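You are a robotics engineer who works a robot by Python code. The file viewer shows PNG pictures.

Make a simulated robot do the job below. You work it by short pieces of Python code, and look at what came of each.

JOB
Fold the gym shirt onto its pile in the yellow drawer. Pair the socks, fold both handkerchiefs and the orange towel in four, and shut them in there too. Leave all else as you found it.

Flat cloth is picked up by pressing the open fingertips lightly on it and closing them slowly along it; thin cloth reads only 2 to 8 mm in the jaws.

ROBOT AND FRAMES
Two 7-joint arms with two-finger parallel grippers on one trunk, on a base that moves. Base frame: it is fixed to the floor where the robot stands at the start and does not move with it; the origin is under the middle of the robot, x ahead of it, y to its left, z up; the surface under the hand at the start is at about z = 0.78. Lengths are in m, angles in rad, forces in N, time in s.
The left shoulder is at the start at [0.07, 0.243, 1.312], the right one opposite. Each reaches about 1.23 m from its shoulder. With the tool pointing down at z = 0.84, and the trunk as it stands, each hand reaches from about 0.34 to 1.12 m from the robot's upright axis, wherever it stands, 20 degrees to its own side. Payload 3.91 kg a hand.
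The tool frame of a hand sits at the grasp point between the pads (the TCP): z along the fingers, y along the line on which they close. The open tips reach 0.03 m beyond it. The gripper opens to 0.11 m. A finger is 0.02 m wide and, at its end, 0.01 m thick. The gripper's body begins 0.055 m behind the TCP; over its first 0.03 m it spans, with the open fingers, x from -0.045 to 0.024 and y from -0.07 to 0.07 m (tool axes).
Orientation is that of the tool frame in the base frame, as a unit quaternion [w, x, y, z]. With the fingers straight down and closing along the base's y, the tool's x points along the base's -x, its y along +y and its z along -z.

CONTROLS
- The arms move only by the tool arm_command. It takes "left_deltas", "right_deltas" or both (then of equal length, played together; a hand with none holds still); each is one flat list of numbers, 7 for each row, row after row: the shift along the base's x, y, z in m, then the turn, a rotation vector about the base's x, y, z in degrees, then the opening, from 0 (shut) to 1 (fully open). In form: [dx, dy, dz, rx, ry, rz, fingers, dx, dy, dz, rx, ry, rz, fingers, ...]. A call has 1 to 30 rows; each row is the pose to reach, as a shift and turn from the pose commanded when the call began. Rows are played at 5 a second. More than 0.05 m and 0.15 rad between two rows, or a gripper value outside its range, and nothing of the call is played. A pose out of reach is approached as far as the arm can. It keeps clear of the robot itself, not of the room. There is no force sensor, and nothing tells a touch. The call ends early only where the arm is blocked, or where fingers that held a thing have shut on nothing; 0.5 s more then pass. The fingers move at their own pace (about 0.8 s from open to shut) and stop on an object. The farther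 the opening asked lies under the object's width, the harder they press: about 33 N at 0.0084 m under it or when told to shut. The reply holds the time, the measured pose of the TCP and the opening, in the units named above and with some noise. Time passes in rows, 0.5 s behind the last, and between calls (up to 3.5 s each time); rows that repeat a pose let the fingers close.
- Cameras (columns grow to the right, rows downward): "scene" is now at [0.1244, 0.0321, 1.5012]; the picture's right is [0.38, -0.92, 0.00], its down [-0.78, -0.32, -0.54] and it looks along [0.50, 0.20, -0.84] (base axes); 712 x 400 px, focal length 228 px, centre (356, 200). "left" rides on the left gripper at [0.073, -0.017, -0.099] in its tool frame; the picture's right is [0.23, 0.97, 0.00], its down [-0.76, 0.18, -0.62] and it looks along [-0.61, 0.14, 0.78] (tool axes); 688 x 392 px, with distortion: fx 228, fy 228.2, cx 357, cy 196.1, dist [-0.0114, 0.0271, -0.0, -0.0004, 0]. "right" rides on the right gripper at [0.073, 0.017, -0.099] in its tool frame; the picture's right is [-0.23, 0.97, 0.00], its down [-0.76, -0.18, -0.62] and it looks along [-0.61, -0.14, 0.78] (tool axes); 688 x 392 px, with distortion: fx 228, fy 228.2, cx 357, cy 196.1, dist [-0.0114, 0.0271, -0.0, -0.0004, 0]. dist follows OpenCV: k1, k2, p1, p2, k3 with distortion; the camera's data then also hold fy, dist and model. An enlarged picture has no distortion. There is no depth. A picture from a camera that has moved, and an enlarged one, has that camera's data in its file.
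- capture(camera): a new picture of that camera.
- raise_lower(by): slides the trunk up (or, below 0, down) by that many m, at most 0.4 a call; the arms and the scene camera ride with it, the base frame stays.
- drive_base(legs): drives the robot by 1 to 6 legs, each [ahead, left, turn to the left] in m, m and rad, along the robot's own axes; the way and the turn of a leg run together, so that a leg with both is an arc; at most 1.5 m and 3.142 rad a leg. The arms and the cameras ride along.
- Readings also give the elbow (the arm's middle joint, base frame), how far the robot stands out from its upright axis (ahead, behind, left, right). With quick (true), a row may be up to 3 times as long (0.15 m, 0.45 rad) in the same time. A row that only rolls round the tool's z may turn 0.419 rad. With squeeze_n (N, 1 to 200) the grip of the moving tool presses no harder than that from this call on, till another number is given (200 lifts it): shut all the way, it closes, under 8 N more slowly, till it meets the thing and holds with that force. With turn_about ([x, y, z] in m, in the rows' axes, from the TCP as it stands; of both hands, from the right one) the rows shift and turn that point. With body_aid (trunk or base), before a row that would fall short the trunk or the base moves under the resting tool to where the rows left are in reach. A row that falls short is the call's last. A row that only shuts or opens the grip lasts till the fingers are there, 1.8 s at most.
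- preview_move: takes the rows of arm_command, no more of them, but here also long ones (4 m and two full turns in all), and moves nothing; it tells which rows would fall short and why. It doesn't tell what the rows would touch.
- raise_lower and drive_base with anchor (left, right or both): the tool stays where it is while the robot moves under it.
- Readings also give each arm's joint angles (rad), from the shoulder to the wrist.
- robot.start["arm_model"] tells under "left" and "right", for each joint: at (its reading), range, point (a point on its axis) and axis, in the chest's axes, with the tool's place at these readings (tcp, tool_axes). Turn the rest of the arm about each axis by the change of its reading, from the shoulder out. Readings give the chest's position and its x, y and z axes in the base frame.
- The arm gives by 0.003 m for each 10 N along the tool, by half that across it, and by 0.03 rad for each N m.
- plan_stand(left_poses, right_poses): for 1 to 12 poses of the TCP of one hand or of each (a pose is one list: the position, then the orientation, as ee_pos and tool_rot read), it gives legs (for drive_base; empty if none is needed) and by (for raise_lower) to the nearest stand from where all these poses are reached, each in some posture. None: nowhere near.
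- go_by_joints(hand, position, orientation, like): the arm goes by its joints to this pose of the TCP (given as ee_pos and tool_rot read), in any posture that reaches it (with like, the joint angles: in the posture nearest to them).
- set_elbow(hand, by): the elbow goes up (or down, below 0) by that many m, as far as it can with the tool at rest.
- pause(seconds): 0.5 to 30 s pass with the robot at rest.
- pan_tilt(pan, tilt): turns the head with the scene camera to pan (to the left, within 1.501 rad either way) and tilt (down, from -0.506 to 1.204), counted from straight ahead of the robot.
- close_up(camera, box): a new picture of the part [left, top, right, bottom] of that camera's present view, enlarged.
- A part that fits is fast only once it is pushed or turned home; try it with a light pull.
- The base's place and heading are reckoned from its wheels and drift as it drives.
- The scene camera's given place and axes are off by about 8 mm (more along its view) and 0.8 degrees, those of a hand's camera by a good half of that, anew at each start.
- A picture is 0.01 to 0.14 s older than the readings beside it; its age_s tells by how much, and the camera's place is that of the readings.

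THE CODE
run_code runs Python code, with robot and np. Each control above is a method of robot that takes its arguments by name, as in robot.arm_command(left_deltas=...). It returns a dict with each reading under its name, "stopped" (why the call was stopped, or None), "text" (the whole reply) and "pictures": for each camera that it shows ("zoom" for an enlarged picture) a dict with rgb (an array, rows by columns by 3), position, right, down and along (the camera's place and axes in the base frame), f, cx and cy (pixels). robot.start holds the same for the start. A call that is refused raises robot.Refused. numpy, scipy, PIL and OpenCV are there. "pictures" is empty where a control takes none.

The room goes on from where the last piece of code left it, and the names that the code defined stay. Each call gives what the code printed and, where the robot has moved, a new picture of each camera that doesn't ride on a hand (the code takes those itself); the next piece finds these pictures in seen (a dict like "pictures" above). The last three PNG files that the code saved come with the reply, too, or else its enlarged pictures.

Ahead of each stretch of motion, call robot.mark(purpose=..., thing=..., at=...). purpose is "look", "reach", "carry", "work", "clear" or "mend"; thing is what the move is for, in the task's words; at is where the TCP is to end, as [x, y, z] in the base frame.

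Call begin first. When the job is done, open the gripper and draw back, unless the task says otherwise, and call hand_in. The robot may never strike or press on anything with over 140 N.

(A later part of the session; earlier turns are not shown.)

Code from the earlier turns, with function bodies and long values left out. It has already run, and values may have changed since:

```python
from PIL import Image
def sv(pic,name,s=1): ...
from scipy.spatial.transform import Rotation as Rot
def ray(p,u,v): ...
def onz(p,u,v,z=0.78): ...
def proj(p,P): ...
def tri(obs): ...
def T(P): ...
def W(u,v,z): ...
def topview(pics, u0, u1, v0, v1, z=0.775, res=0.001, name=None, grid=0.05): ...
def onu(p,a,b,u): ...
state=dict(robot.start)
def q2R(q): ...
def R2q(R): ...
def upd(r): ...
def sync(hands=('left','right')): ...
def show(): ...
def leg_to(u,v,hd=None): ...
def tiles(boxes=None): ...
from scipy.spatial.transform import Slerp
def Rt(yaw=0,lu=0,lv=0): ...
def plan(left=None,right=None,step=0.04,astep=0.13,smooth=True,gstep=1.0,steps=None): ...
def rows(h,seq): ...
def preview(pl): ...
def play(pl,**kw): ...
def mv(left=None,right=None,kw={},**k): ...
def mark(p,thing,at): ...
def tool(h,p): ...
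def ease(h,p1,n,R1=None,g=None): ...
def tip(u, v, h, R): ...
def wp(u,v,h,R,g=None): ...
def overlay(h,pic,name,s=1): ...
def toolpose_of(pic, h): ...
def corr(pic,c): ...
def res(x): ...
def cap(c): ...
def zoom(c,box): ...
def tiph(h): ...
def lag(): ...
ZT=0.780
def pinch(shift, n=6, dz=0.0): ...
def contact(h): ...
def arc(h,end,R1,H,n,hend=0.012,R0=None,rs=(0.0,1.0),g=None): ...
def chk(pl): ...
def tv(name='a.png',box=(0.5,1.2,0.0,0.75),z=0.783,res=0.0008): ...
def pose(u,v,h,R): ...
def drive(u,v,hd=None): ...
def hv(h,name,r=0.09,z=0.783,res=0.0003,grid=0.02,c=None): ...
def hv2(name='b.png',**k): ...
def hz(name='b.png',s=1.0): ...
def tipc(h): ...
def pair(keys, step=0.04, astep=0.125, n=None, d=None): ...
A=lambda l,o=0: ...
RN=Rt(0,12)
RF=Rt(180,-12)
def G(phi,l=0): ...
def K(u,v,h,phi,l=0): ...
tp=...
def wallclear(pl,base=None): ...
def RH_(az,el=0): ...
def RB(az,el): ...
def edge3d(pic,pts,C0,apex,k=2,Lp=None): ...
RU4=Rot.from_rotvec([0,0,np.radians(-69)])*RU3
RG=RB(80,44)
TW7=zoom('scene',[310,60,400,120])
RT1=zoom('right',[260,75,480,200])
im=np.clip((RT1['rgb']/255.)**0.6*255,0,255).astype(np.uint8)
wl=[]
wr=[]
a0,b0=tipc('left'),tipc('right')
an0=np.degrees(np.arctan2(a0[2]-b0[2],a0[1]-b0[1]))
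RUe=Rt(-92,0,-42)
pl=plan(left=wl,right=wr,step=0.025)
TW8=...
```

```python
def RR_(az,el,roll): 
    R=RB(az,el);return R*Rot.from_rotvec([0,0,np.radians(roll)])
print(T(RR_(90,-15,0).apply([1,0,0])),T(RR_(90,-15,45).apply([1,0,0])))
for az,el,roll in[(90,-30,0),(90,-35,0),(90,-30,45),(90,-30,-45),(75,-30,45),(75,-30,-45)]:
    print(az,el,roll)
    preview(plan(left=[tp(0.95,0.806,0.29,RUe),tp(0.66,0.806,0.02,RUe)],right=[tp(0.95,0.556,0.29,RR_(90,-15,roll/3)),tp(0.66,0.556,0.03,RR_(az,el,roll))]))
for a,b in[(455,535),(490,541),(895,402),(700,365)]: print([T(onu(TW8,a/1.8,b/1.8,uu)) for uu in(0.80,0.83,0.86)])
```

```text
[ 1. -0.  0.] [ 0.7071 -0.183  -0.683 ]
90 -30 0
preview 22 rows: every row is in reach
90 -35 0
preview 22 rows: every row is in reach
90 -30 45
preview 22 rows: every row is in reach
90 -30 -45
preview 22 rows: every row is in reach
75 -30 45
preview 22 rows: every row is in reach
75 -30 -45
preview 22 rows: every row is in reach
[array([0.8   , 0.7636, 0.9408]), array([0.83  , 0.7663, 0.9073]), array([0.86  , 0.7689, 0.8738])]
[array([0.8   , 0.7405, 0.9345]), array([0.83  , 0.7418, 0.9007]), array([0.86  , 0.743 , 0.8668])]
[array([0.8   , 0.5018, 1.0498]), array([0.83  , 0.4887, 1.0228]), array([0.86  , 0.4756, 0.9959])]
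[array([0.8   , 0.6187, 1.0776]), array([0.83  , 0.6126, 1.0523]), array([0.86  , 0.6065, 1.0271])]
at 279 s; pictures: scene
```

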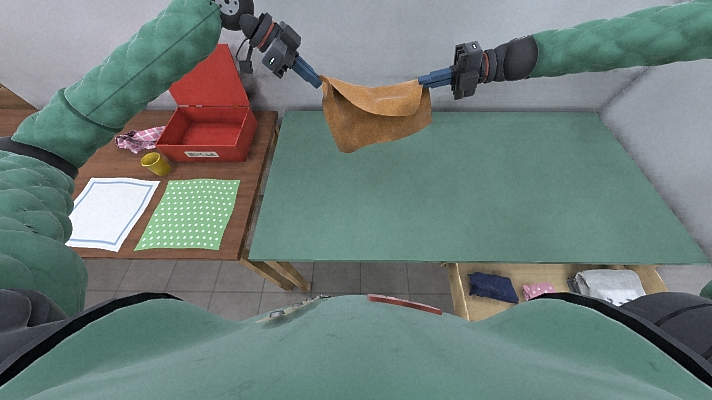

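```python
def low(h,pose):
    p,R=pose[0],pose[1]
    pts=[(x_,y_,z_) for x_ in(-0.045,0.024) for y_ in(-0.07,0.07) for z_ in(-0.055,-0.12)]
    c=(p+R.apply([0.073,-0.017 if h=='left' else 0.017,-0.099]))[2]-0.03
    return round(min(min((p+R.apply(q))[2] for q in pts),c)-ZT,3)
RLe=Rt(-142,20,-26);slL=Slerp([0,1],Rot.concatenate([RUe,RLe]))
keys=[(0.93,0.31,0,-15,0),(0.975,0.265,0,-15,5),(0.945,0.235,0.05,-17,12),(0.89,0.195,0.2,-20,22),(0.79,0.11,0.55,-27,42),(0.745,0.08,0.7,-30,50)]
pl=plan(left=[tp(u_,0.805,h_,slL(s_)) for u_,h_,s_,e_,r_ in keys],right=[tp(u_,0.555,h_,RR_(90,e_,r_)) for u_,h_,s_,e_,r_ in keys],step=0.025)
print(low('left',pl['left'][-1]),low('right',pl['right'][-1]))
if chk(pl):
    mark('work','lay the orange towel flat',(0.745,0.53,0.87));play(pl);show();lag()
    TW8=zoom('scene',[290,100,470,220]);sv(TW8,'a.png',1.8);Image.fromarray(np.hstack([cap('left')['rgb'],cap('right')['rgb']])).save('c.png')
```

```text
0.114 0.057
left max step 0.027309973100564235 0.06995787729845017
right max step 0.02733871522635834 0.07185784546040327
preview 20 rows: right hand would fall short: row 19, 20 (row 19: joint 3, 7 at its end (1 is at the shoulder); short by 0.011 m and 0.035 rad; another posture of the arm reaches the last pose; with body_aid the robot looks for a place from which the rows are in reach)
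at 279 s; pictures: scene
```

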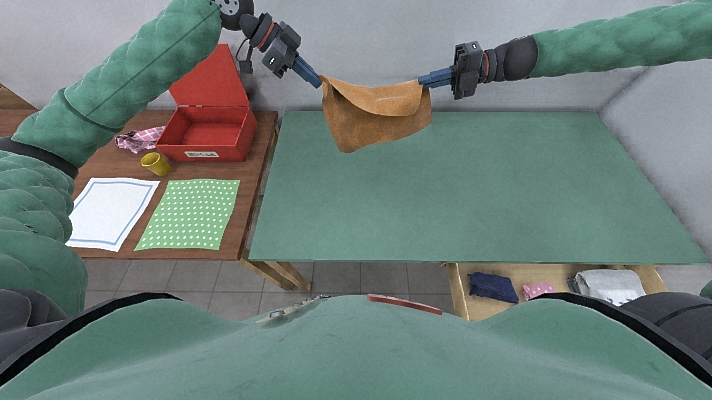

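```python
def layplan(keys,az):
    return plan(left=[tp(u_,0.805,h_,slL(s_)) for u_,h_,s_,e_,r_ in keys],right=[tp(u_,0.555,h_+0.01*s_,RR_(90+(az-90)*min(1,s_*2),e_,r_)) for u_,h_,s_,e_,r_ in keys],step=0.025)
for az in(90,78,70):
  for rl in(40,45,50):
    keys=[(0.93,0.31,0,-15,0),(0.975,0.265,0,-15,5),(0.945,0.235,0.05,-17,12),(0.89,0.195,0.2,-20,22),(0.79,0.11,0.55,-27,rl-8),(0.745,0.08,0.7,-30,rl),(0.67,0.02,1,-35,rl)]
    pl=layplan(keys,az);print(az,rl,low('left',pl['left'][-1]),low('right',pl['right'][-1]),end=' ');preview(pl)
```

```text
90 40 0.053 0.022 preview 24 rows: every row is in reach
90 45 0.053 0.022 preview 24 rows: every row is in reach
90 50 0.053 0.019 preview 24 rows: right hand would fall short: row 19, 20, 21, 22, 23 (row 19: joint 3, 7 at its end (1 is at the shoulder); short by 0.022 m and 0.07 rad; another posture of the arm reaches the last pose; with body_aid the robot looks for a place from which the rows are in reach)
78 40 0.053 0.022 preview 24 rows: every row is in reach
78 45 0.053 0.022 preview 24 rows: every row is in reach
78 50 0.053 0.019 preview 24 rows: every row is in reach
70 40 0.053 0.022 preview 24 rows: every row is in reach
70 45 0.053 0.022 preview 24 rows: every row is in reach
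70 50 0.053 0.019 preview 24 rows: every row is in reach
at 279 s; pictures: scene
```

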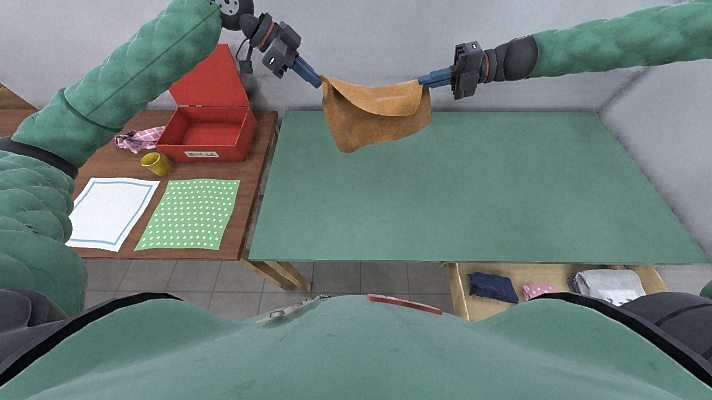

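```python
keys=[(0.93,0.31,0,-15,0),(0.975,0.265,0,-15,5),(0.945,0.235,0.05,-17,12),(0.89,0.195,0.2,-20,22),(0.79,0.11,0.55,-27,42),(0.745,0.08,0.7,-30,50)]
pl=layplan(keys,76)
if chk(pl):
    mark('work','lay the orange towel flat',(0.745,0.53,0.88));play(pl);show();lag()
    TW8=zoom('scene',[290,100,470,220]);sv(TW8,'a.png',1.8);Image.fromarray(np.hstack([cap('left')['rgb'],cap('right')['rgb']])).save('c.png')
```

```text
left max step 0.027309973100564235 0.06995787729845017
right max step 0.027364078210583485 0.08042075636175357
preview 20 rows: every row is in reach
left tcp [0.7395 0.8207 0.8847] cmd [0.7387 0.8195 0.8855] open 0.0017 elbow [0.4902 1.3696 1.052 ] q [ 0.72  0.92 -1.19  2.22  0.95 -1.05 -1.  ]
right tcp [0.7393 0.5297 0.8815] cmd [0.7387 0.5298 0.882 ] open 0.0019 elbow [0.5451 0.0329 1.315 ] q [ 1.67  1.   -2.48  2.11 -2.36 -0.2   2.73]
base [0.1661 0.7265] -0.5681670923324823 chest z 1.314 t 283.5 stopped None
left tip z 0.8548 lag [ 0.8276  1.2787 -0.8182] open 0.0017
right tip z 0.8577 lag [ 0.5404 -0.0796 -0.5   ] open 0.0019
at 284 s; pictures: scene, a.png, c.png
```

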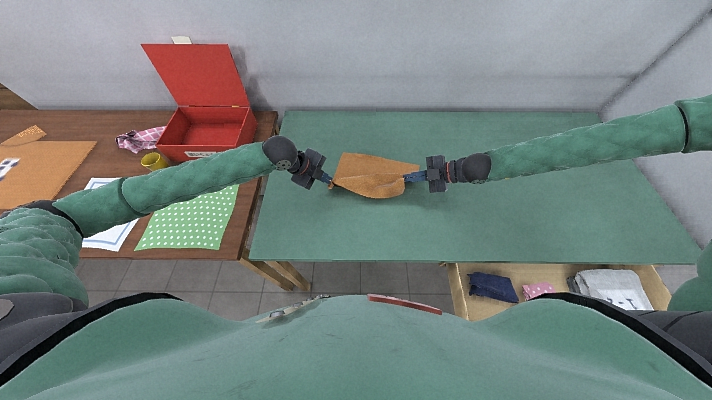

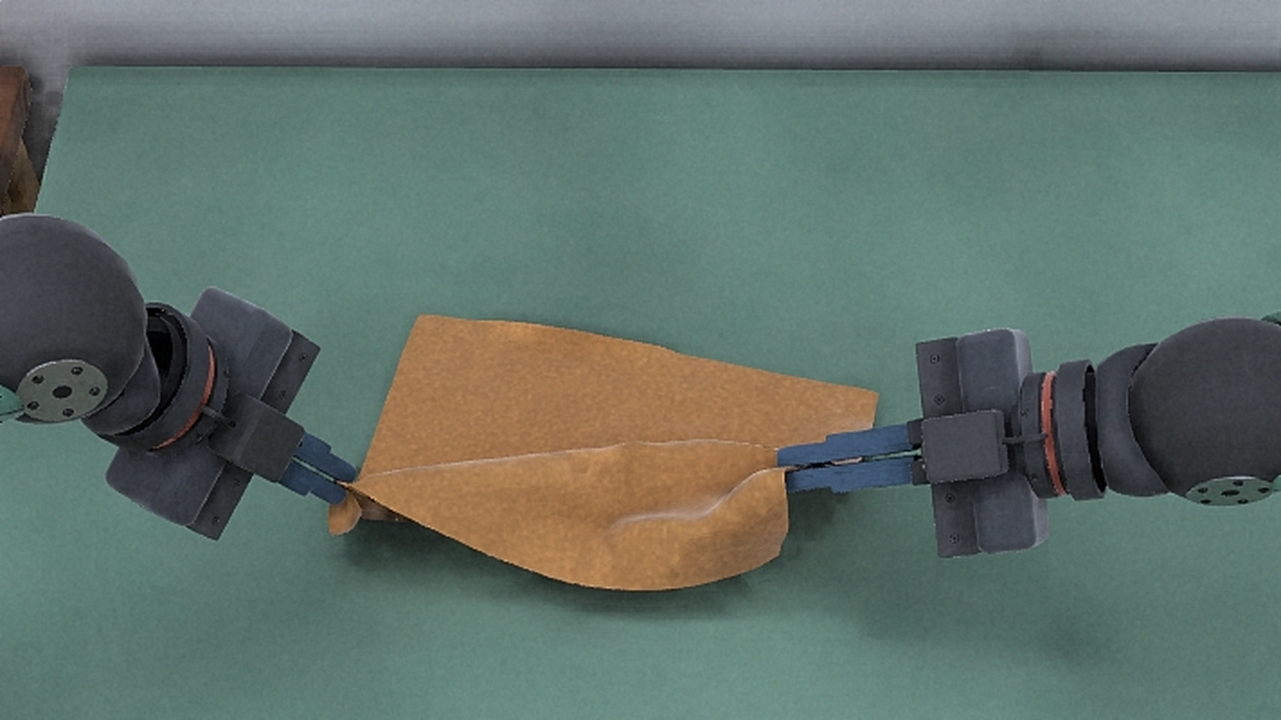

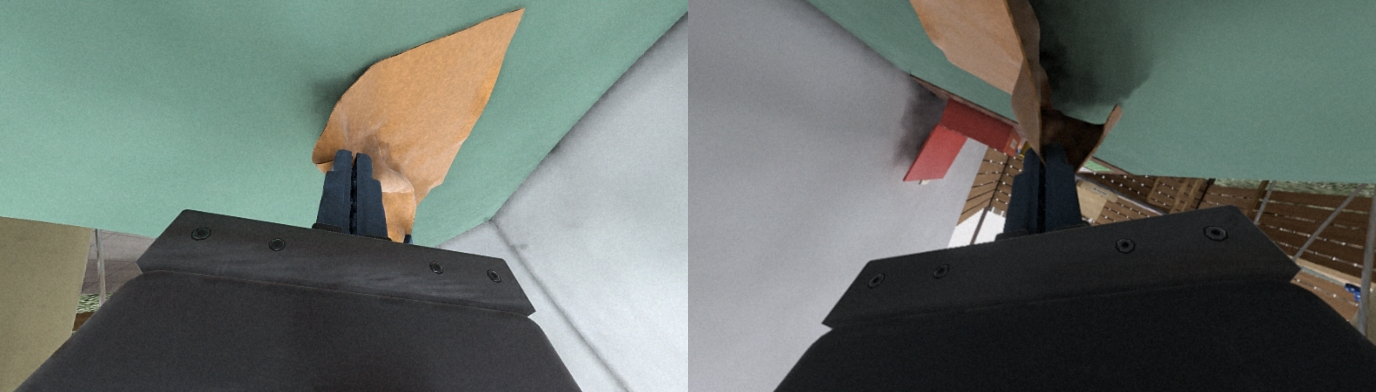

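```python
RT1=zoom('right',[290,60,490,200]);im=np.clip((RT1['rgb']/255.)**0.6*255,0,255).astype(np.uint8);Image.fromarray(im).resize((1376,784)).save('b.png')
R12=cap('right');X,e=tri([(R12,431,104),(TW8,779/1.8,556/1.8)]);print(T(X),e)
LT=zoom('left',[280,60,460,200]);sv(LT,'c.png',1.5)
```

```text
[0.7181 0.5536 0.8173] [np.float64(0.00027379462541931936), np.float64(0.0002737946254192006)]
at 284 s; pictures: b.png, c.png
```

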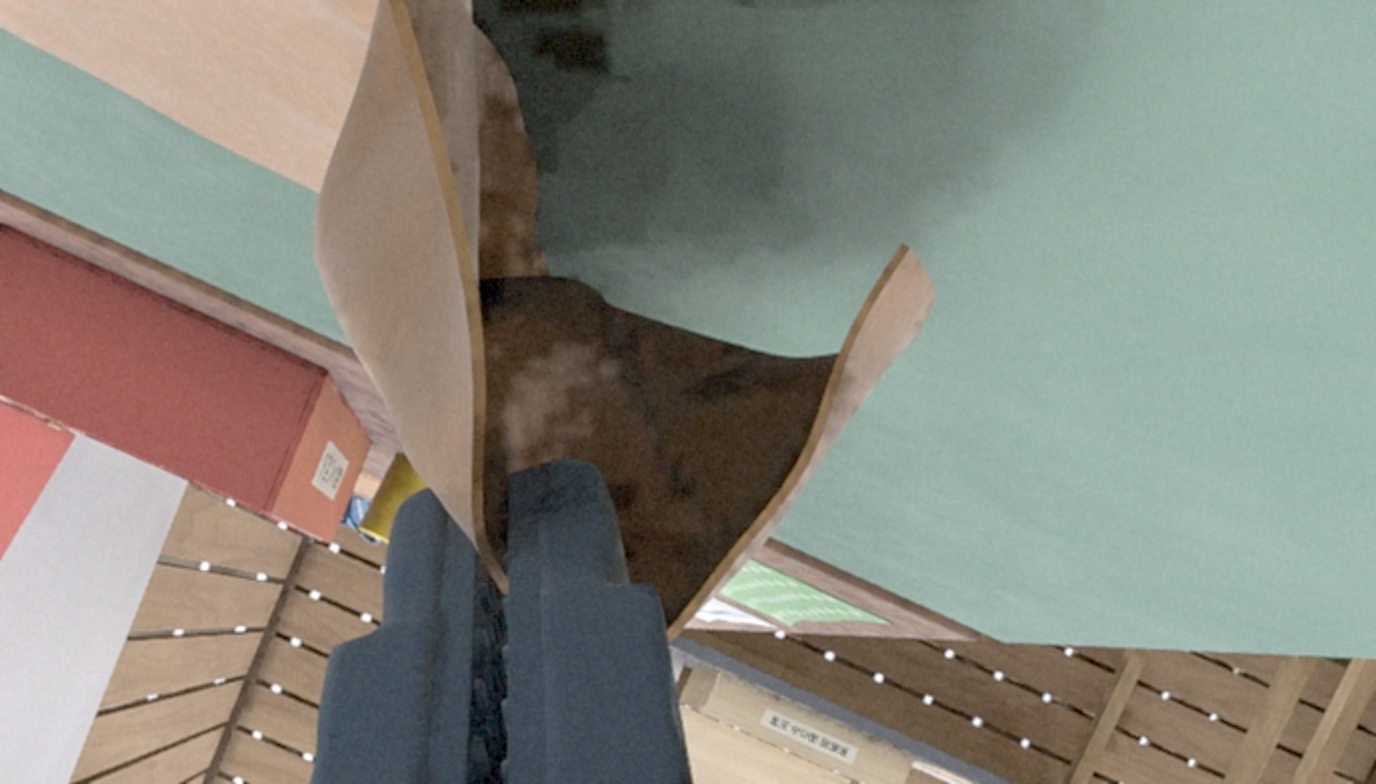

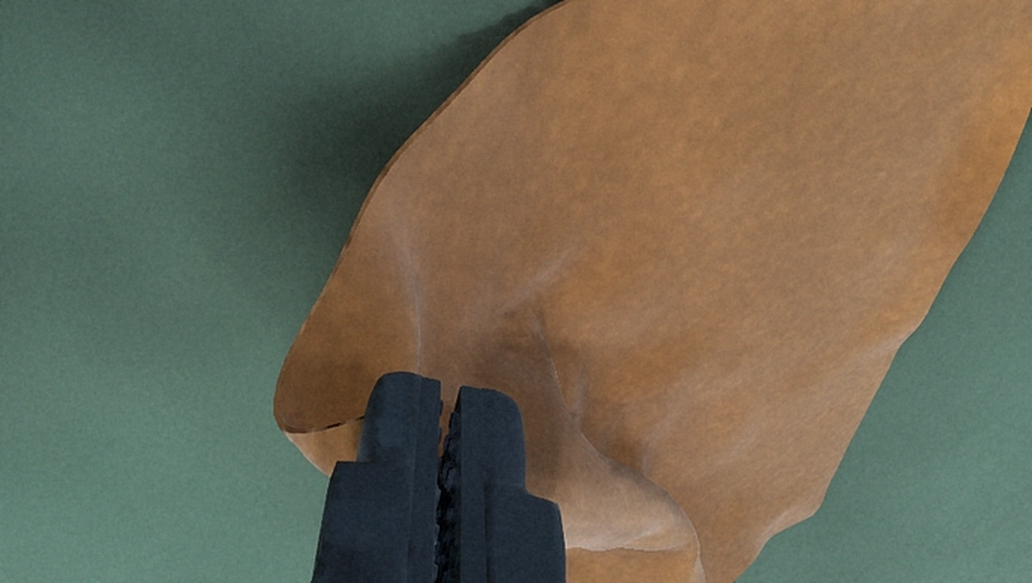

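```python
pl=plan(left=[tp(0.68,0.803,0.065,slL(0.85)),tp(0.655,0.803,0.05,slL(0.95)),tp(0.66,0.803,0.035,RLe),tp(0.672,0.803,0.018,RLe)],
        right=[tp(0.68,0.556,0.078,RR_(76,-32,50)),tp(0.655,0.556,0.058,RR_(76,-33,50)),tp(0.668,0.556,0.042,RR_(76,-35,45)),tp(0.695,0.556,0.027,RR_(76,-37,35))],steps=[0.02,0.015,0.01,0.01])
print([low('right',p_) for p_ in pl['right']],low('left',pl['left'][-1]))
if chk(pl):
    mark('work','lay the orange towel flat',(0.69,0.53,0.825));play(pl);show();lag()
    TW8=zoom('scene',[290,120,470,240]);sv(TW8,'a.png',1.8);Image.fromarray(np.hstack([cap('left')['rgb'],cap('right')['rgb']])).save('c.png')
```

```text
[np.float64(0.064), np.float64(0.063), np.float64(0.061), np.float64(0.057), np.float64(0.049), np.float64(0.041), np.float64(0.036), np.float64(0.033), np.float64(0.03), np.float64(0.025), np.float64(0.021)] 0.051
left max step 0.022123268374186156 0.04918142611709653
right max step 0.021386889830695918 0.05603468454997346
preview 11 rows: every row is in reach
left tcp [0.6629 0.817  0.8233] cmd [0.6621 0.8159 0.8232] open 0.0017 elbow [0.45   1.3749 1.028 ] q [ 0.59  0.93 -1.31  2.31  0.53 -1.02 -1.08]
right tcp [0.6898 0.5329 0.8247] cmd [0.6892 0.5328 0.8251] open 0.0019 elbow [0.5255 0.0228 1.261 ] q [ 1.48  1.04 -2.35  2.14 -2.36 -0.01  2.36]
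base [0.1661 0.7265] -0.5681670923324823 chest z 1.316 t 286.6 stopped None
left tip z 0.7959 lag [0.7773 1.156  0.0837] open 0.0017
right tip z 0.7995 lag [ 0.6277  0.1901 -0.3545] open 0.0019
at 287 s; pictures: scene, a.png, c.png
```

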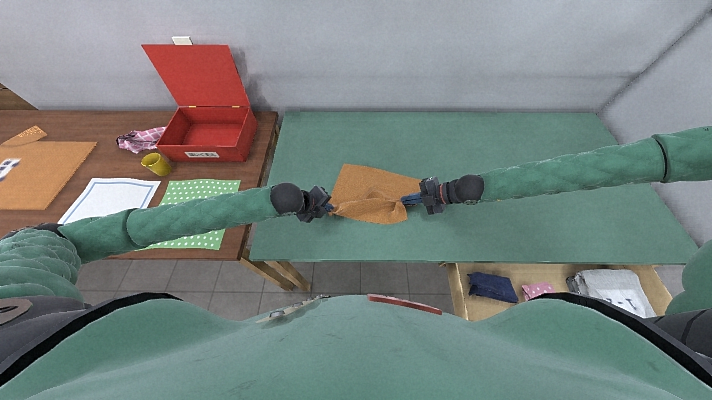

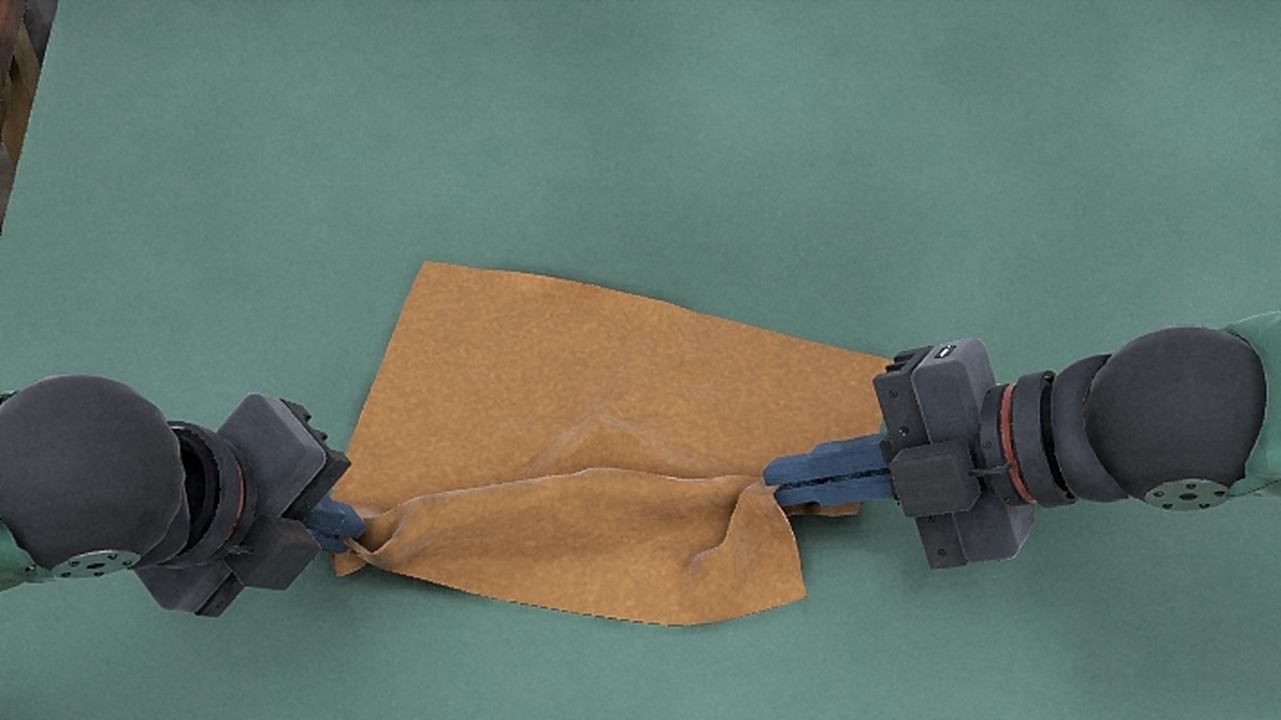

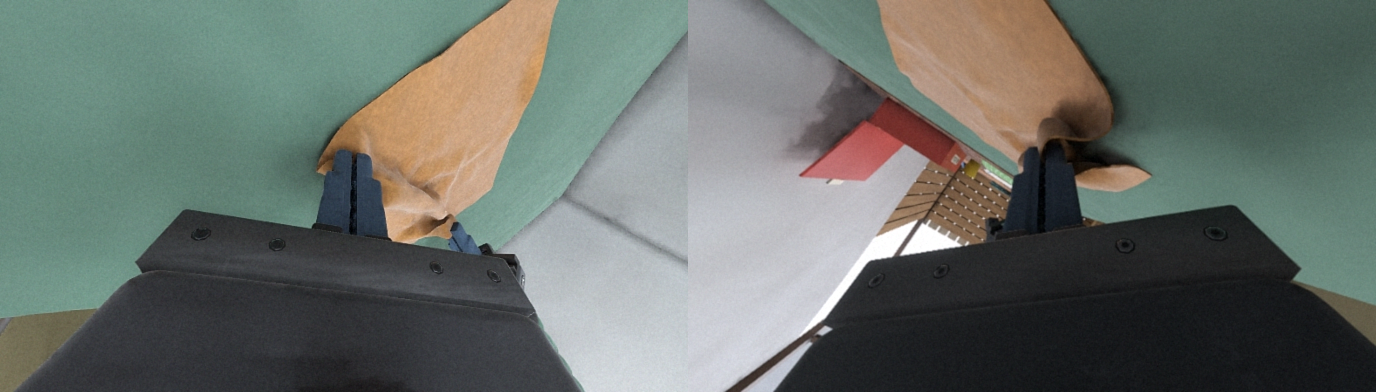

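```python
tv('a.png',box=(0.52,1.0,0.35,0.92),z=0.783,res=0.0006)
R12=cap('right');L12=cap('left')
print('Cd',T(onz(L12,493,192,0.783)))
RT1=zoom('right',[270,70,490,215]);sv(RT1,'b.png',1.7);sv(zoom('left',[290,100,490,250]),'c.png',1.7)
```

```text
Cd [0.8015 0.447  0.783 ]
at 287 s; pictures: a.png, b.png, c.png
```

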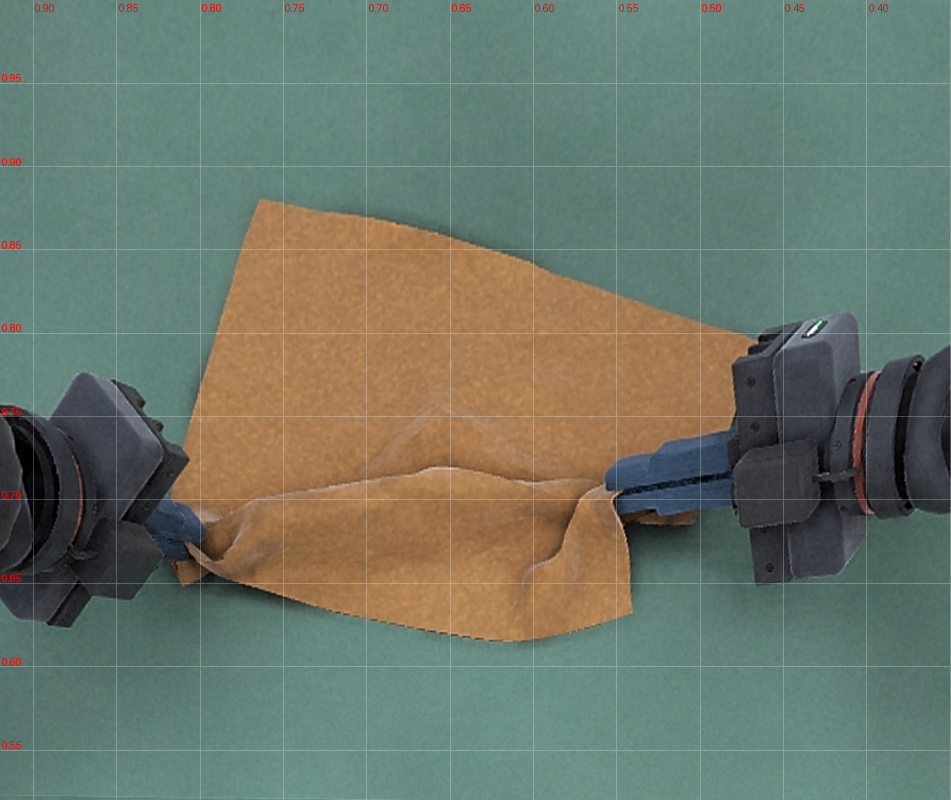

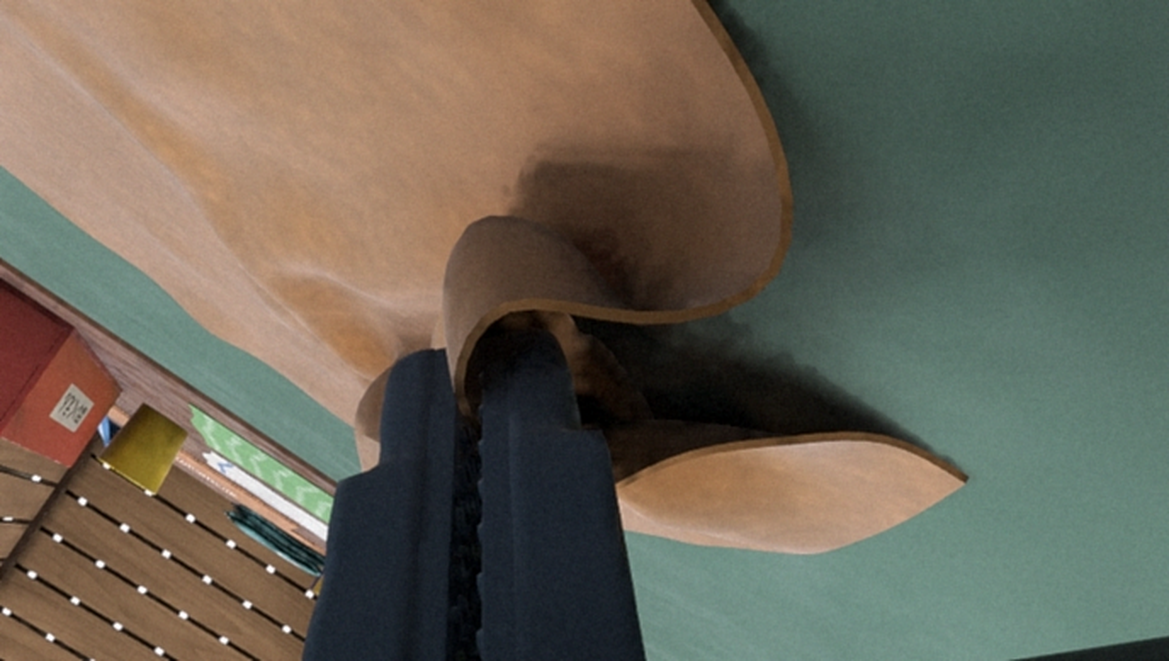

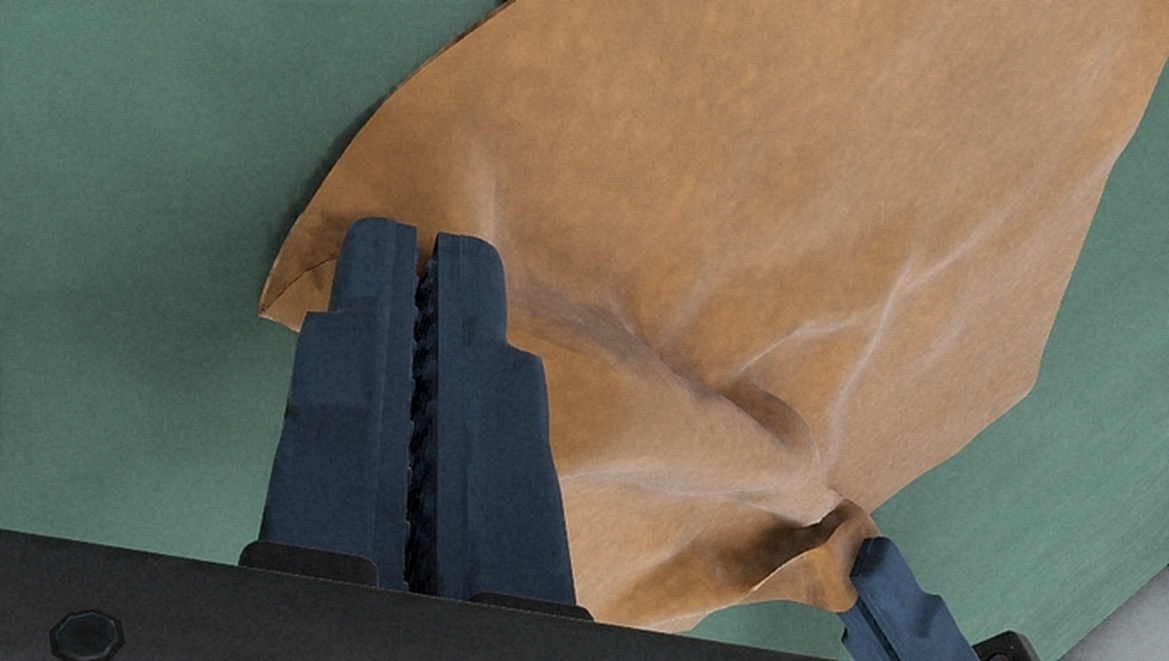

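```python
pl=plan(left=[tp(0.65,0.808,0.016,RLe),tp(0.628,0.812,0.014,RLe)],right=[tp(0.655,0.532,0.023,RR_(76,-42,25)),tp(0.613,0.522,0.02,RR_(76,-46,15))],step=0.012)
print([float(low('right',p_)) for p_ in pl['right']],low('left',pl['left'][-1]))
if chk(pl):
    mark('work','pull the orange towel flat',(0.61,0.50,0.82));play(pl);show();lag()
    tv('a.png',box=(0.46,0.96,0.35,0.92),z=0.783,res=0.0006);Image.fromarray(np.hstack([cap('left')['rgb'],cap('right')['rgb']])).save('c.png')
```

```text
[0.022, 0.023, 0.024, 0.025, 0.026, 0.027, 0.028, 0.03] 0.047
left max step 0.005932545043636071 0.0
right max step 0.011340905444075249 0.04863090745866394
preview 8 rows: every row is in reach
left tcp [0.6191 0.8262 0.8194] cmd [0.6181 0.8249 0.8192] open 0.0017 elbow [0.4268 1.3892 1.031 ] q [ 0.55  0.97 -1.34  2.37  0.45 -1.01 -1.03]
right tcp [0.6088 0.5024 0.8218] cmd [0.608  0.5018 0.8216] open 0.0019 elbow [ 0.4598 -0.011   1.255 ] q [ 1.44  1.18 -2.34  2.29 -2.39  0.22  1.95]
base [0.1661 0.7265] -0.5681670923324823 chest z 1.3141 t 288.8 stopped None
left tip z 0.7920 lag [0.9606 1.3617 0.1837] open 0.0017
right tip z 0.7957 lag [0.8825 0.5973 0.2198] open 0.0019
at 289 s; pictures: scene, a.png, c.png
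```

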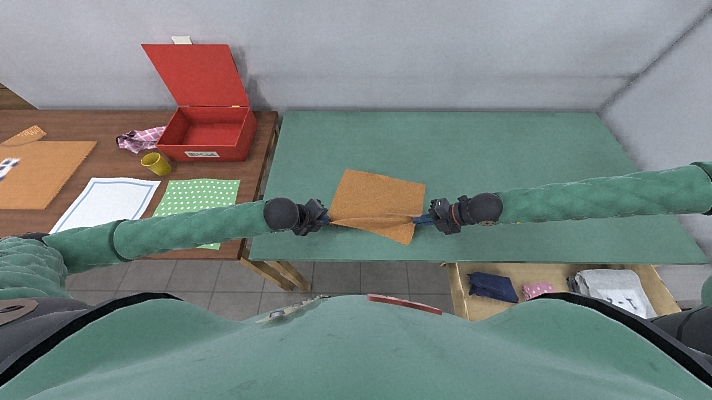

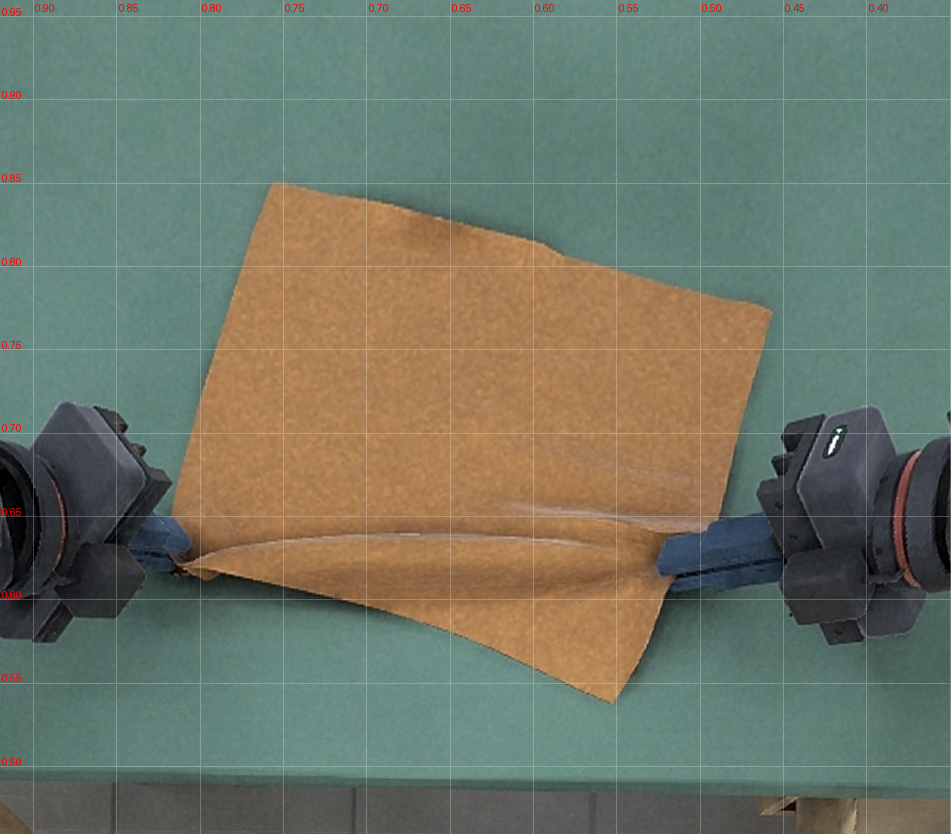

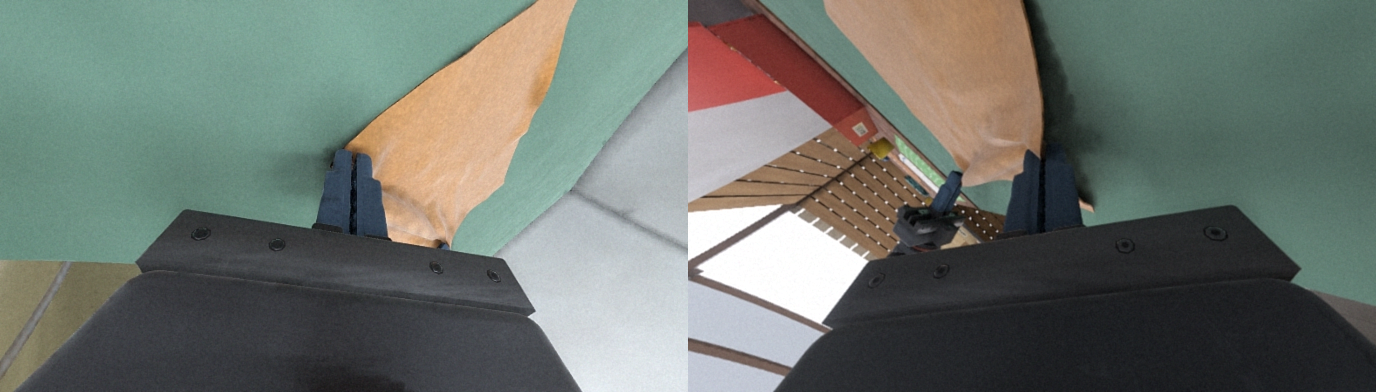

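```python
RLv=Rt(-142)
mark('clear','orange towel',(0.64,0.84,0.88))
pl=plan(left=[tp(0.630,0.808,0.008,RLv),tp(0.630,0.808,0.0012,RLv),tp(0.6215,0.819,0.0012,RLv,0.032),tp(0.6215,0.819,0.03,RLv,0.032),tp(0.66,0.83,0.08,Rt(-120),0.036)],
        right=[tp(0.613,0.526,0.018,RR_(76,-46,8)),tp(0.613,0.526,0.020,RR_(76,-46,8),0.014),tp(0.605,0.495,0.028,RR_(76,-46,8),0.016),tp(0.603,0.475,0.055,RR_(76,-52,15),0.025),tp(0.62,0.465,0.085,RR_(76,-62,40),0.036)],steps=[0.015,0.006,0.01,0.02,0.03],gstep=0.07,smooth=False)
print(min(low('right',p_) for p_ in pl['right']))
if chk(pl):
    play(pl);show();lag()
    tv('a.png',box=(0.46,0.96,0.35,0.92),z=0.783,res=0.0006);Image.fromarray(np.hstack([cap('left')['rgb'],cap('right')['rgb']])).save('c.png')
```

```text
0.029
left max step 0.016014153895851025 0.11450211241553561
right max step 0.01702816625119245 0.11735697547066984
preview 18 rows: every row is in reach
left tcp [0.6608 0.831  0.8899] cmd [0.66 0.83 0.89] open 0.0353 elbow [0.5387 1.3152 1.025 ] q [ 0.77  0.78 -1.24  2.3   0.98 -1.72 -0.7 ]
right tcp [0.6177 0.4522 0.8916] cmd [0.6166 0.4513 0.8915] open 0.0359 elbow [ 0.3845 -0.0397  1.264 ] q [ 1.37  1.34 -2.02  2.39 -1.99  0.7   2.04]
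base [0.1661 0.7265] -0.5681670923324823 chest z 1.3137 t 293.5 stopped None
left tip z 0.8599 lag [ 0.7938  0.9828 -0.1   ] open 0.0353
right tip z 0.8546 lag [1.1101 0.8962 0.1116] open 0.0359
at 294 s; pictures: scene, a.png, c.png
```

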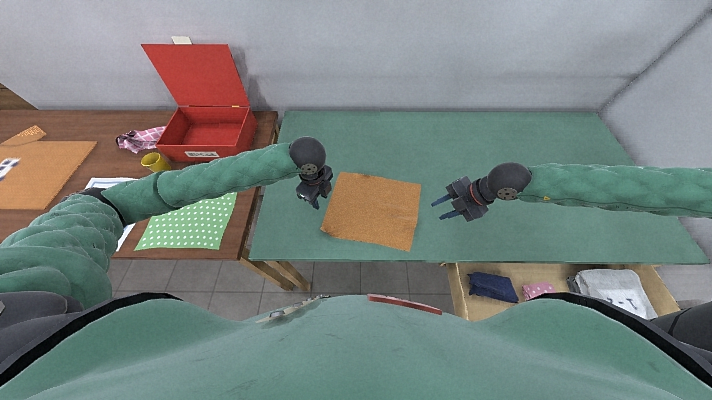

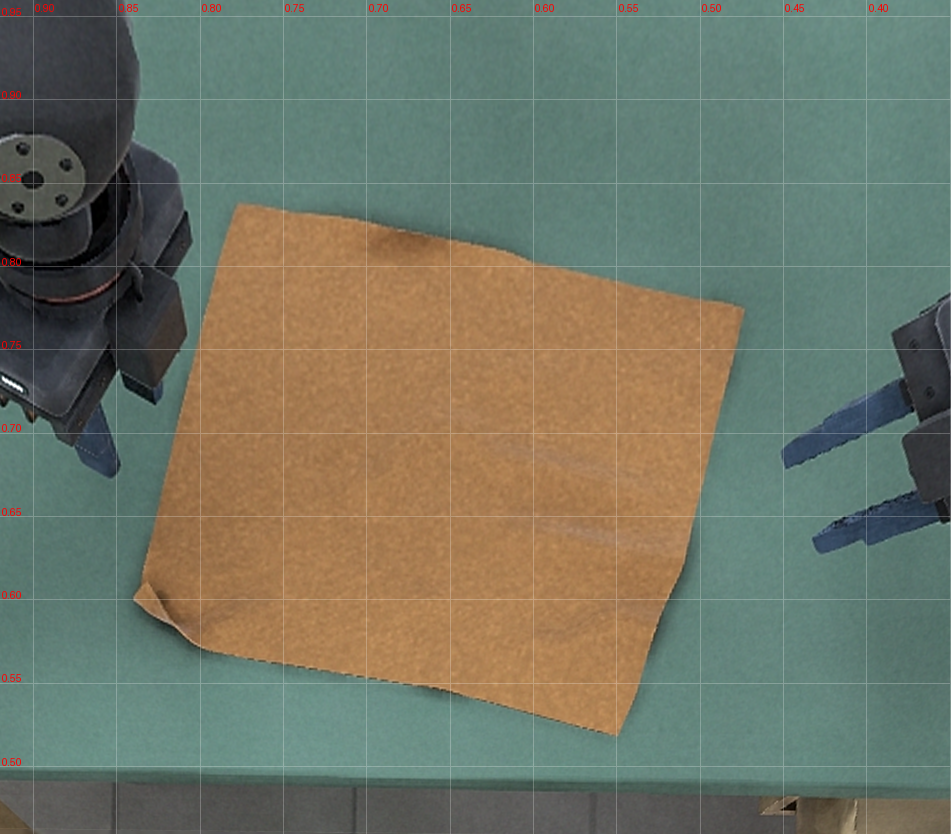

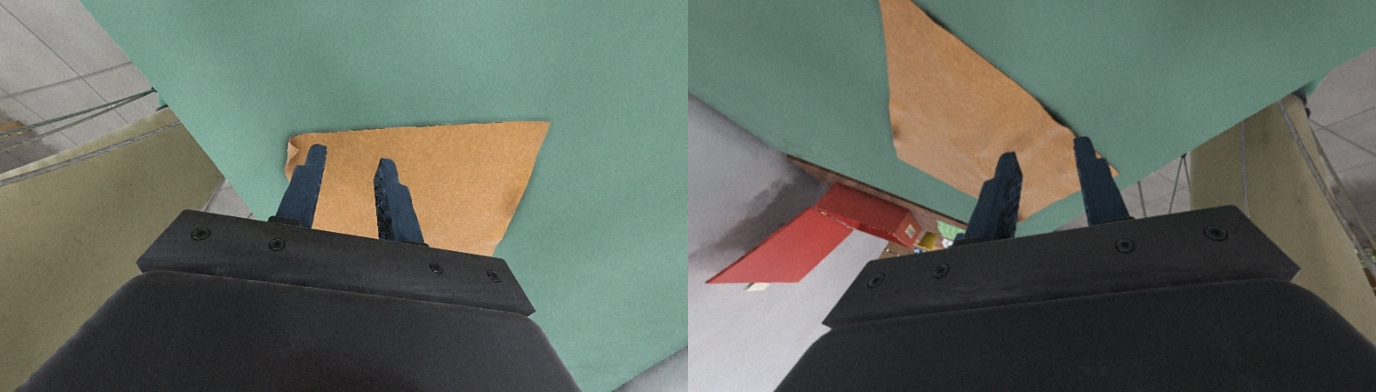

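```python
sv(zoom('left',[440,90,600,200]),'a.png',1.7);sv(zoom('left',[250,100,350,200]),'b.png',1.7);sv(zoom('right',[150,0,330,200]),'c.png',1.7)
```

```text
at 294 s; pictures: a.png, b.png, c.png
```

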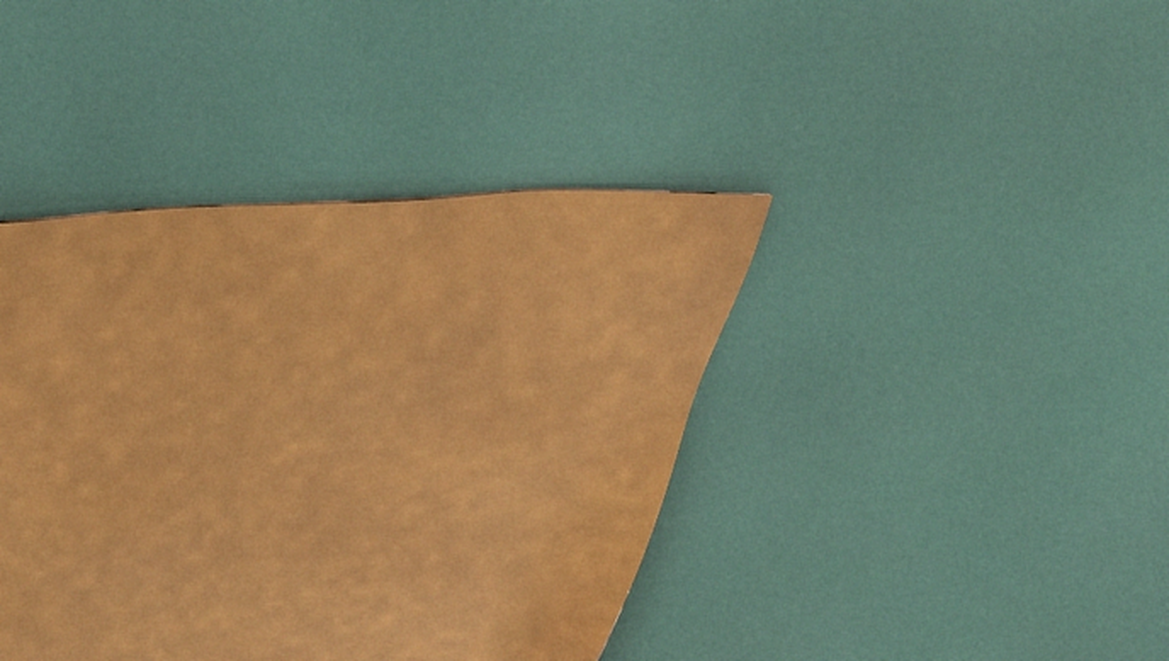

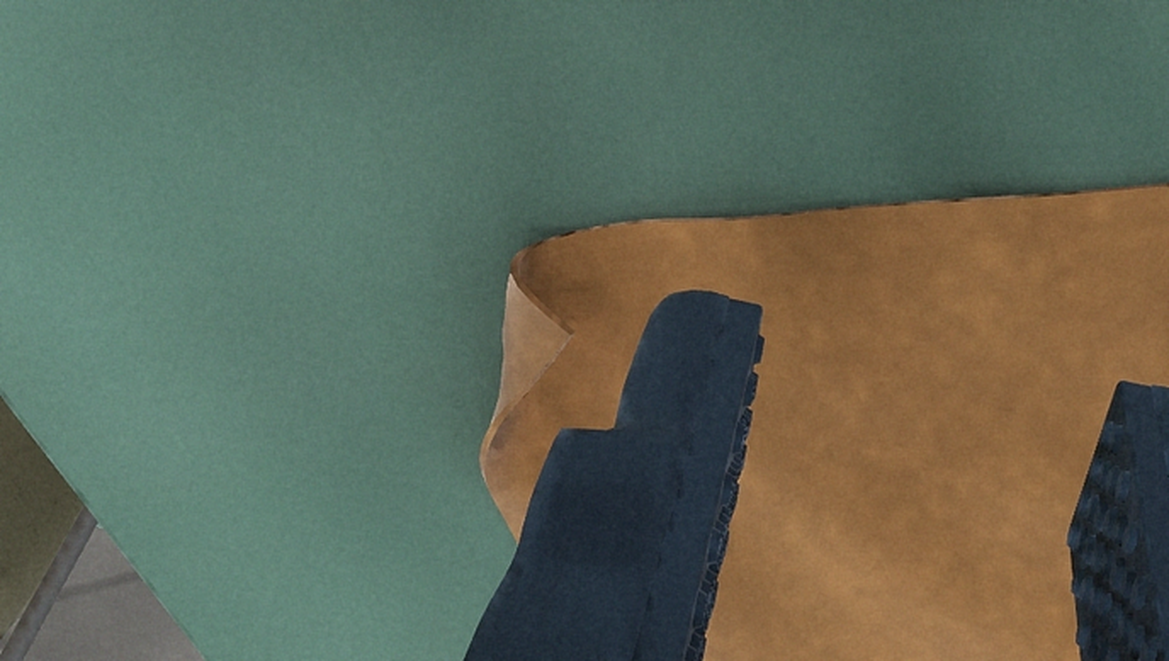

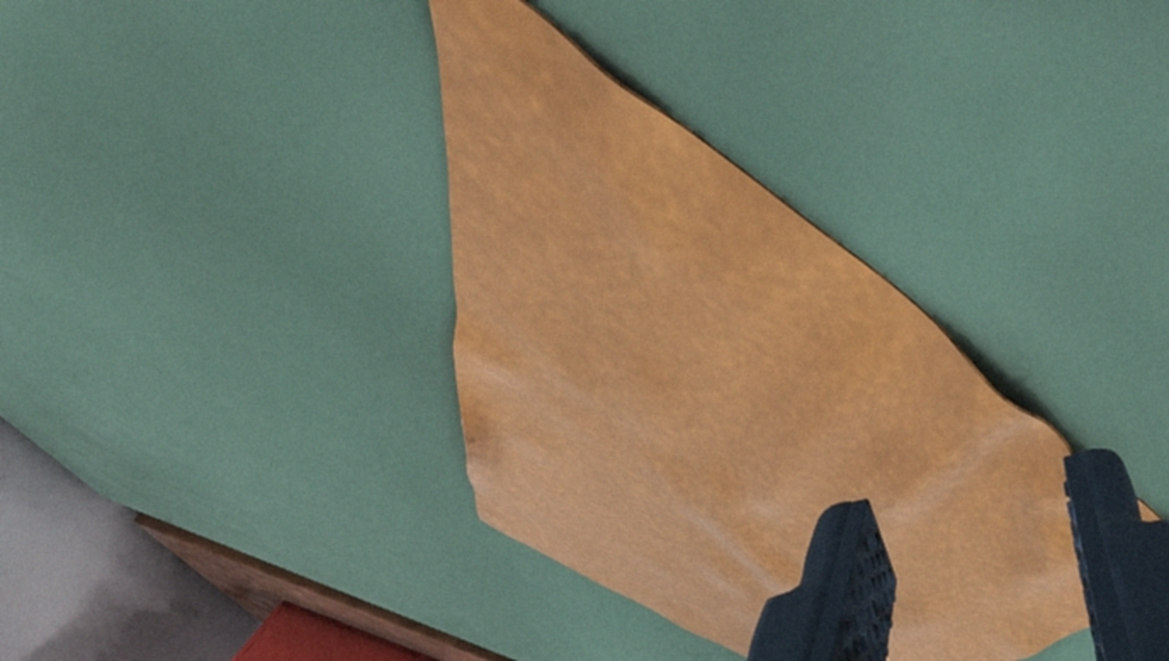

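```python
RL=Rt(-101.3);RR=Rt(78.7)
w1=dict(left=[wp(0.7045,0.791,0.03,RL,0.04)],right=[wp(0.6505,0.521,0.03,RR,0.04)])
pl=plan(**w1,step=0.03)
ok=chk(pl)
ok2=preview(plan(left=w1['left']+[wp(0.72,0.77,0.14,Rt(-95)),wp(0.87,0.77,0.135,Rt(-90,10)),wp(0.70,0.77,0.013,Rt(-90,45)),wp(0.68,0.64,0.03,RN)],right=w1['right']+[wp(0.70,0.5,0.14,Rt(85)),wp(0.87,0.5,0.135,Rt(90,10)),wp(0.70,0.5,0.013,Rt(90,45)),wp(0.81,0.64,0.03,RF)]))
if ok and ok2:
    mark('reach','orange towel',tip(0.6505,0.521,0.03,RR));play(pl);show();lag()
    hv2('b.png',z=0.781,r=0.16,res=0.0005)
```

```text
left max step 0.009683466902406429 0.0407970712653676
right max step 0.011628415269025154 0.11901714621170086
preview 8 rows: every row is in reach
preview 42 rows: right hand would fall short: row 17, 18, 19, 20, 21 (row 17: joint 5, 7 at its end (1 is at the shoulder); short by 0.041 m and 0.105 rad; another posture of the arm reaches the last pose; with body_aid the robot looks for a place from which the rows are in reach)
at 294 s; pictures: scene
```

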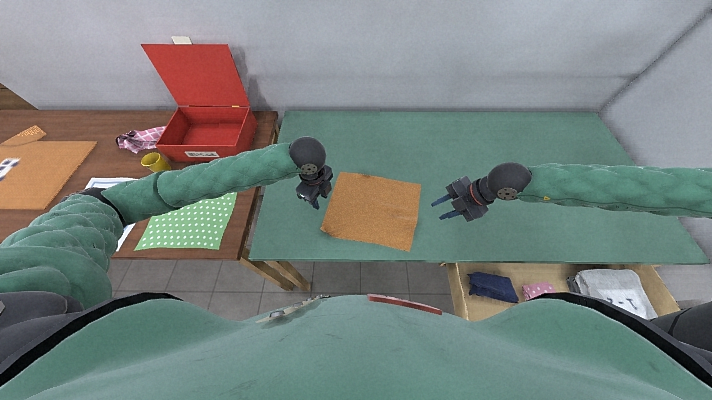

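```python
print({k:v for k,v in state.items() if k not in('text','pictures')})
tv('a.png',box=(0.42,1.0,0.3,1.0),res=0.0008)
sc=cap('scene');Image.fromarray(sc['rgb']).save('b.png')
am=robot.start['arm_model']['right'];print(am)
```

```text
{'stopped': None, 'clock': 293.5, 'left_ee_pos': [0.28, 1.0241, 0.8899], 'left_tool_rot': [0.0, 0.748, 0.663, -0.001], 'left_opening': 0.0353, 'left_joint angles': [0.768, 0.777, -1.244, 2.3, 0.977, -1.721, -0.705], 'left_elbow': [-0.023, 1.421, 1.025], 'right_ee_pos': [0.3896, 0.659, 0.8916], 'right_tool_rot': [-0.221, 0.935, -0.257, -0.103], 'right_opening': 0.0359, 'right_joint angles': [1.37, 1.335, -2.023, 2.393, -1.993, 0.702, 2.039], 'right_elbow': [0.369, 0.115, 1.264], 'trunk travel left (down, up)': [-0.757, 0.183], 'robot x, y, heading': [-0.1335, 0.7332, 0.395], 'stands out': [0.55, 0.27, 0.68, 0.85], 'chest position': [-0.1243, 0.7314, 1.3137], 'chest axes': [[0.923, 0.3847, -0.0033], [-0.3847, 0.923, 0.001], [0.0035, 0.0004, 1.0]], 'head pan, tilt': [0.0, 1.049], 'arm_model': {'left': {'at': [-0.61139, 0.75119, -0.0754, 2.50263, 0.54123, -1.68389, 0.6243], 'range': [[-1.15192, 2.96706], [-0.40143, 2.56563], [-2.56563, 2.56563], [0.03491, 2.51327], [-2.86234, 2.86234], [-2.00713, 2.00713], [-3.00197, 3.00197]], 'point': [[0.0659, 0.1529, -0.0012], [0.0659, 0.2395, -0.001], [-0.0019, 0.3504, -0.0981], [-0.1307, 0.6073, -0.3473], [0.0122, 0.5281, -0.3604], [0.2858, 0.3309, -0.3213], [0.2861, 0.3311, -0.3763]], 'axis': [[0.0, -1.0, -0.0023], [0.8206, 0.0013, -0.5714], [0.4177, -0.6838, 0.5983], [-0.4507, -0.7277, -0.5171], [-0.8058, 0.5809, -0.1151], [-0.5842, -0.8116, -0.0062], [-0.0054, -0.0037, 1.0]], 'slides': [False, False, False, False, False, False, False], 'tcp': [0.2868, 0.3316, -0.5113], 'tool_axes': [[-1.0, -0.0004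, -0.0054], [-0.0004, 1.0, 0.0037], [0.0054, 0.0037, -1.0]]}, 'right': {'at': [0.74264, -0.14783, -0.57282, 1.21684, 0.29636, -1.91079, 0.62867], 'range': [[-1.15192, 2.96706], [-0.40143, 2.56563], [-2.56563, 2.56563], [0.03491, 2.51327], [-2.86234, 2.86234], [-2.00713, 2.00713], [-3.00197, 3.00197]], 'point': [[0.0659, -0.1589, -0.002], [0.0659, -0.2455, -0.0021], [0.1748, -0.2214, -0.12], [0.4498, -0.1451, -0.3715], [0.5874, -0.0585, -0.3506], [0.8457, 0.1293, -0.2354], [0.846, 0.1295, -0.2904]], 'axis': [[0.0, -1.0, -0.0023], [-0.7345, 0.0016, -0.6786], [0.6712, 0.1489, -0.7262], [0.4821, -0.8318, 0.275], [0.7608, 0.5532, 0.3394], [0.588, -0.8089, 0.0003], [0.0053, 0.0034, -1.0]], 'slides': [False, False, False, False, False, False, False], 'tcp': [0.8467, 0.13, -0.4254], 'tool_axes': [[-1.0, 0.0002, -0.0053], [0.0002, 1.0, 0.0034], [0.0053, 0.0034, -1.0]]}}, "right joints allow a turn about the tool's z of": [0.873, -5.061], "left joints allow a turn about the tool's z of": [2.443, -3.84]}
{'at': [0.74264, -0.14783, -0.57282, 1.21684, 0.29636, -1.91079, 0.62867], 'range': [[-1.15192, 2.96706], [-0.40143, 2.56563], [-2.56563, 2.56563], [0.03491, 2.51327], [-2.86234, 2.86234], [-2.00713, 2.00713], [-3.00197, 3.00197]], 'point': [[0.0659, -0.1589, -0.002], [0.0659, -0.2455, -0.0021], [0.1748, -0.2214, -0.12], [0.4498, -0.1451, -0.3715], [0.5874, -0.0585, -0.3506], [0.8457, 0.1293, -0.2354], [0.846, 0.1295, -0.2904]], 'axis': [[0.0, -1.0, -0.0023], [-0.7345, 0.0016, -0.6786], [0.6712, 0.1489, -0.7262], [0.4821, -0.8318, 0.275], [0.7608, 0.5532, 0.3394], [0.588, -0.8089, 0.0003], [0.0053, 0.0034, -1.0]], 'slides': [False, False, False, False, False, False, False], 'tcp': [0.8467, 0.13, -0.4254], 'tool_axes': [[-1.0, 0.0002, -0.0053], [0.0002, 1.0, 0.0034], [0.0053, 0.0034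, -1.0]]}
at 294 s; pictures: a.png, b.png
```

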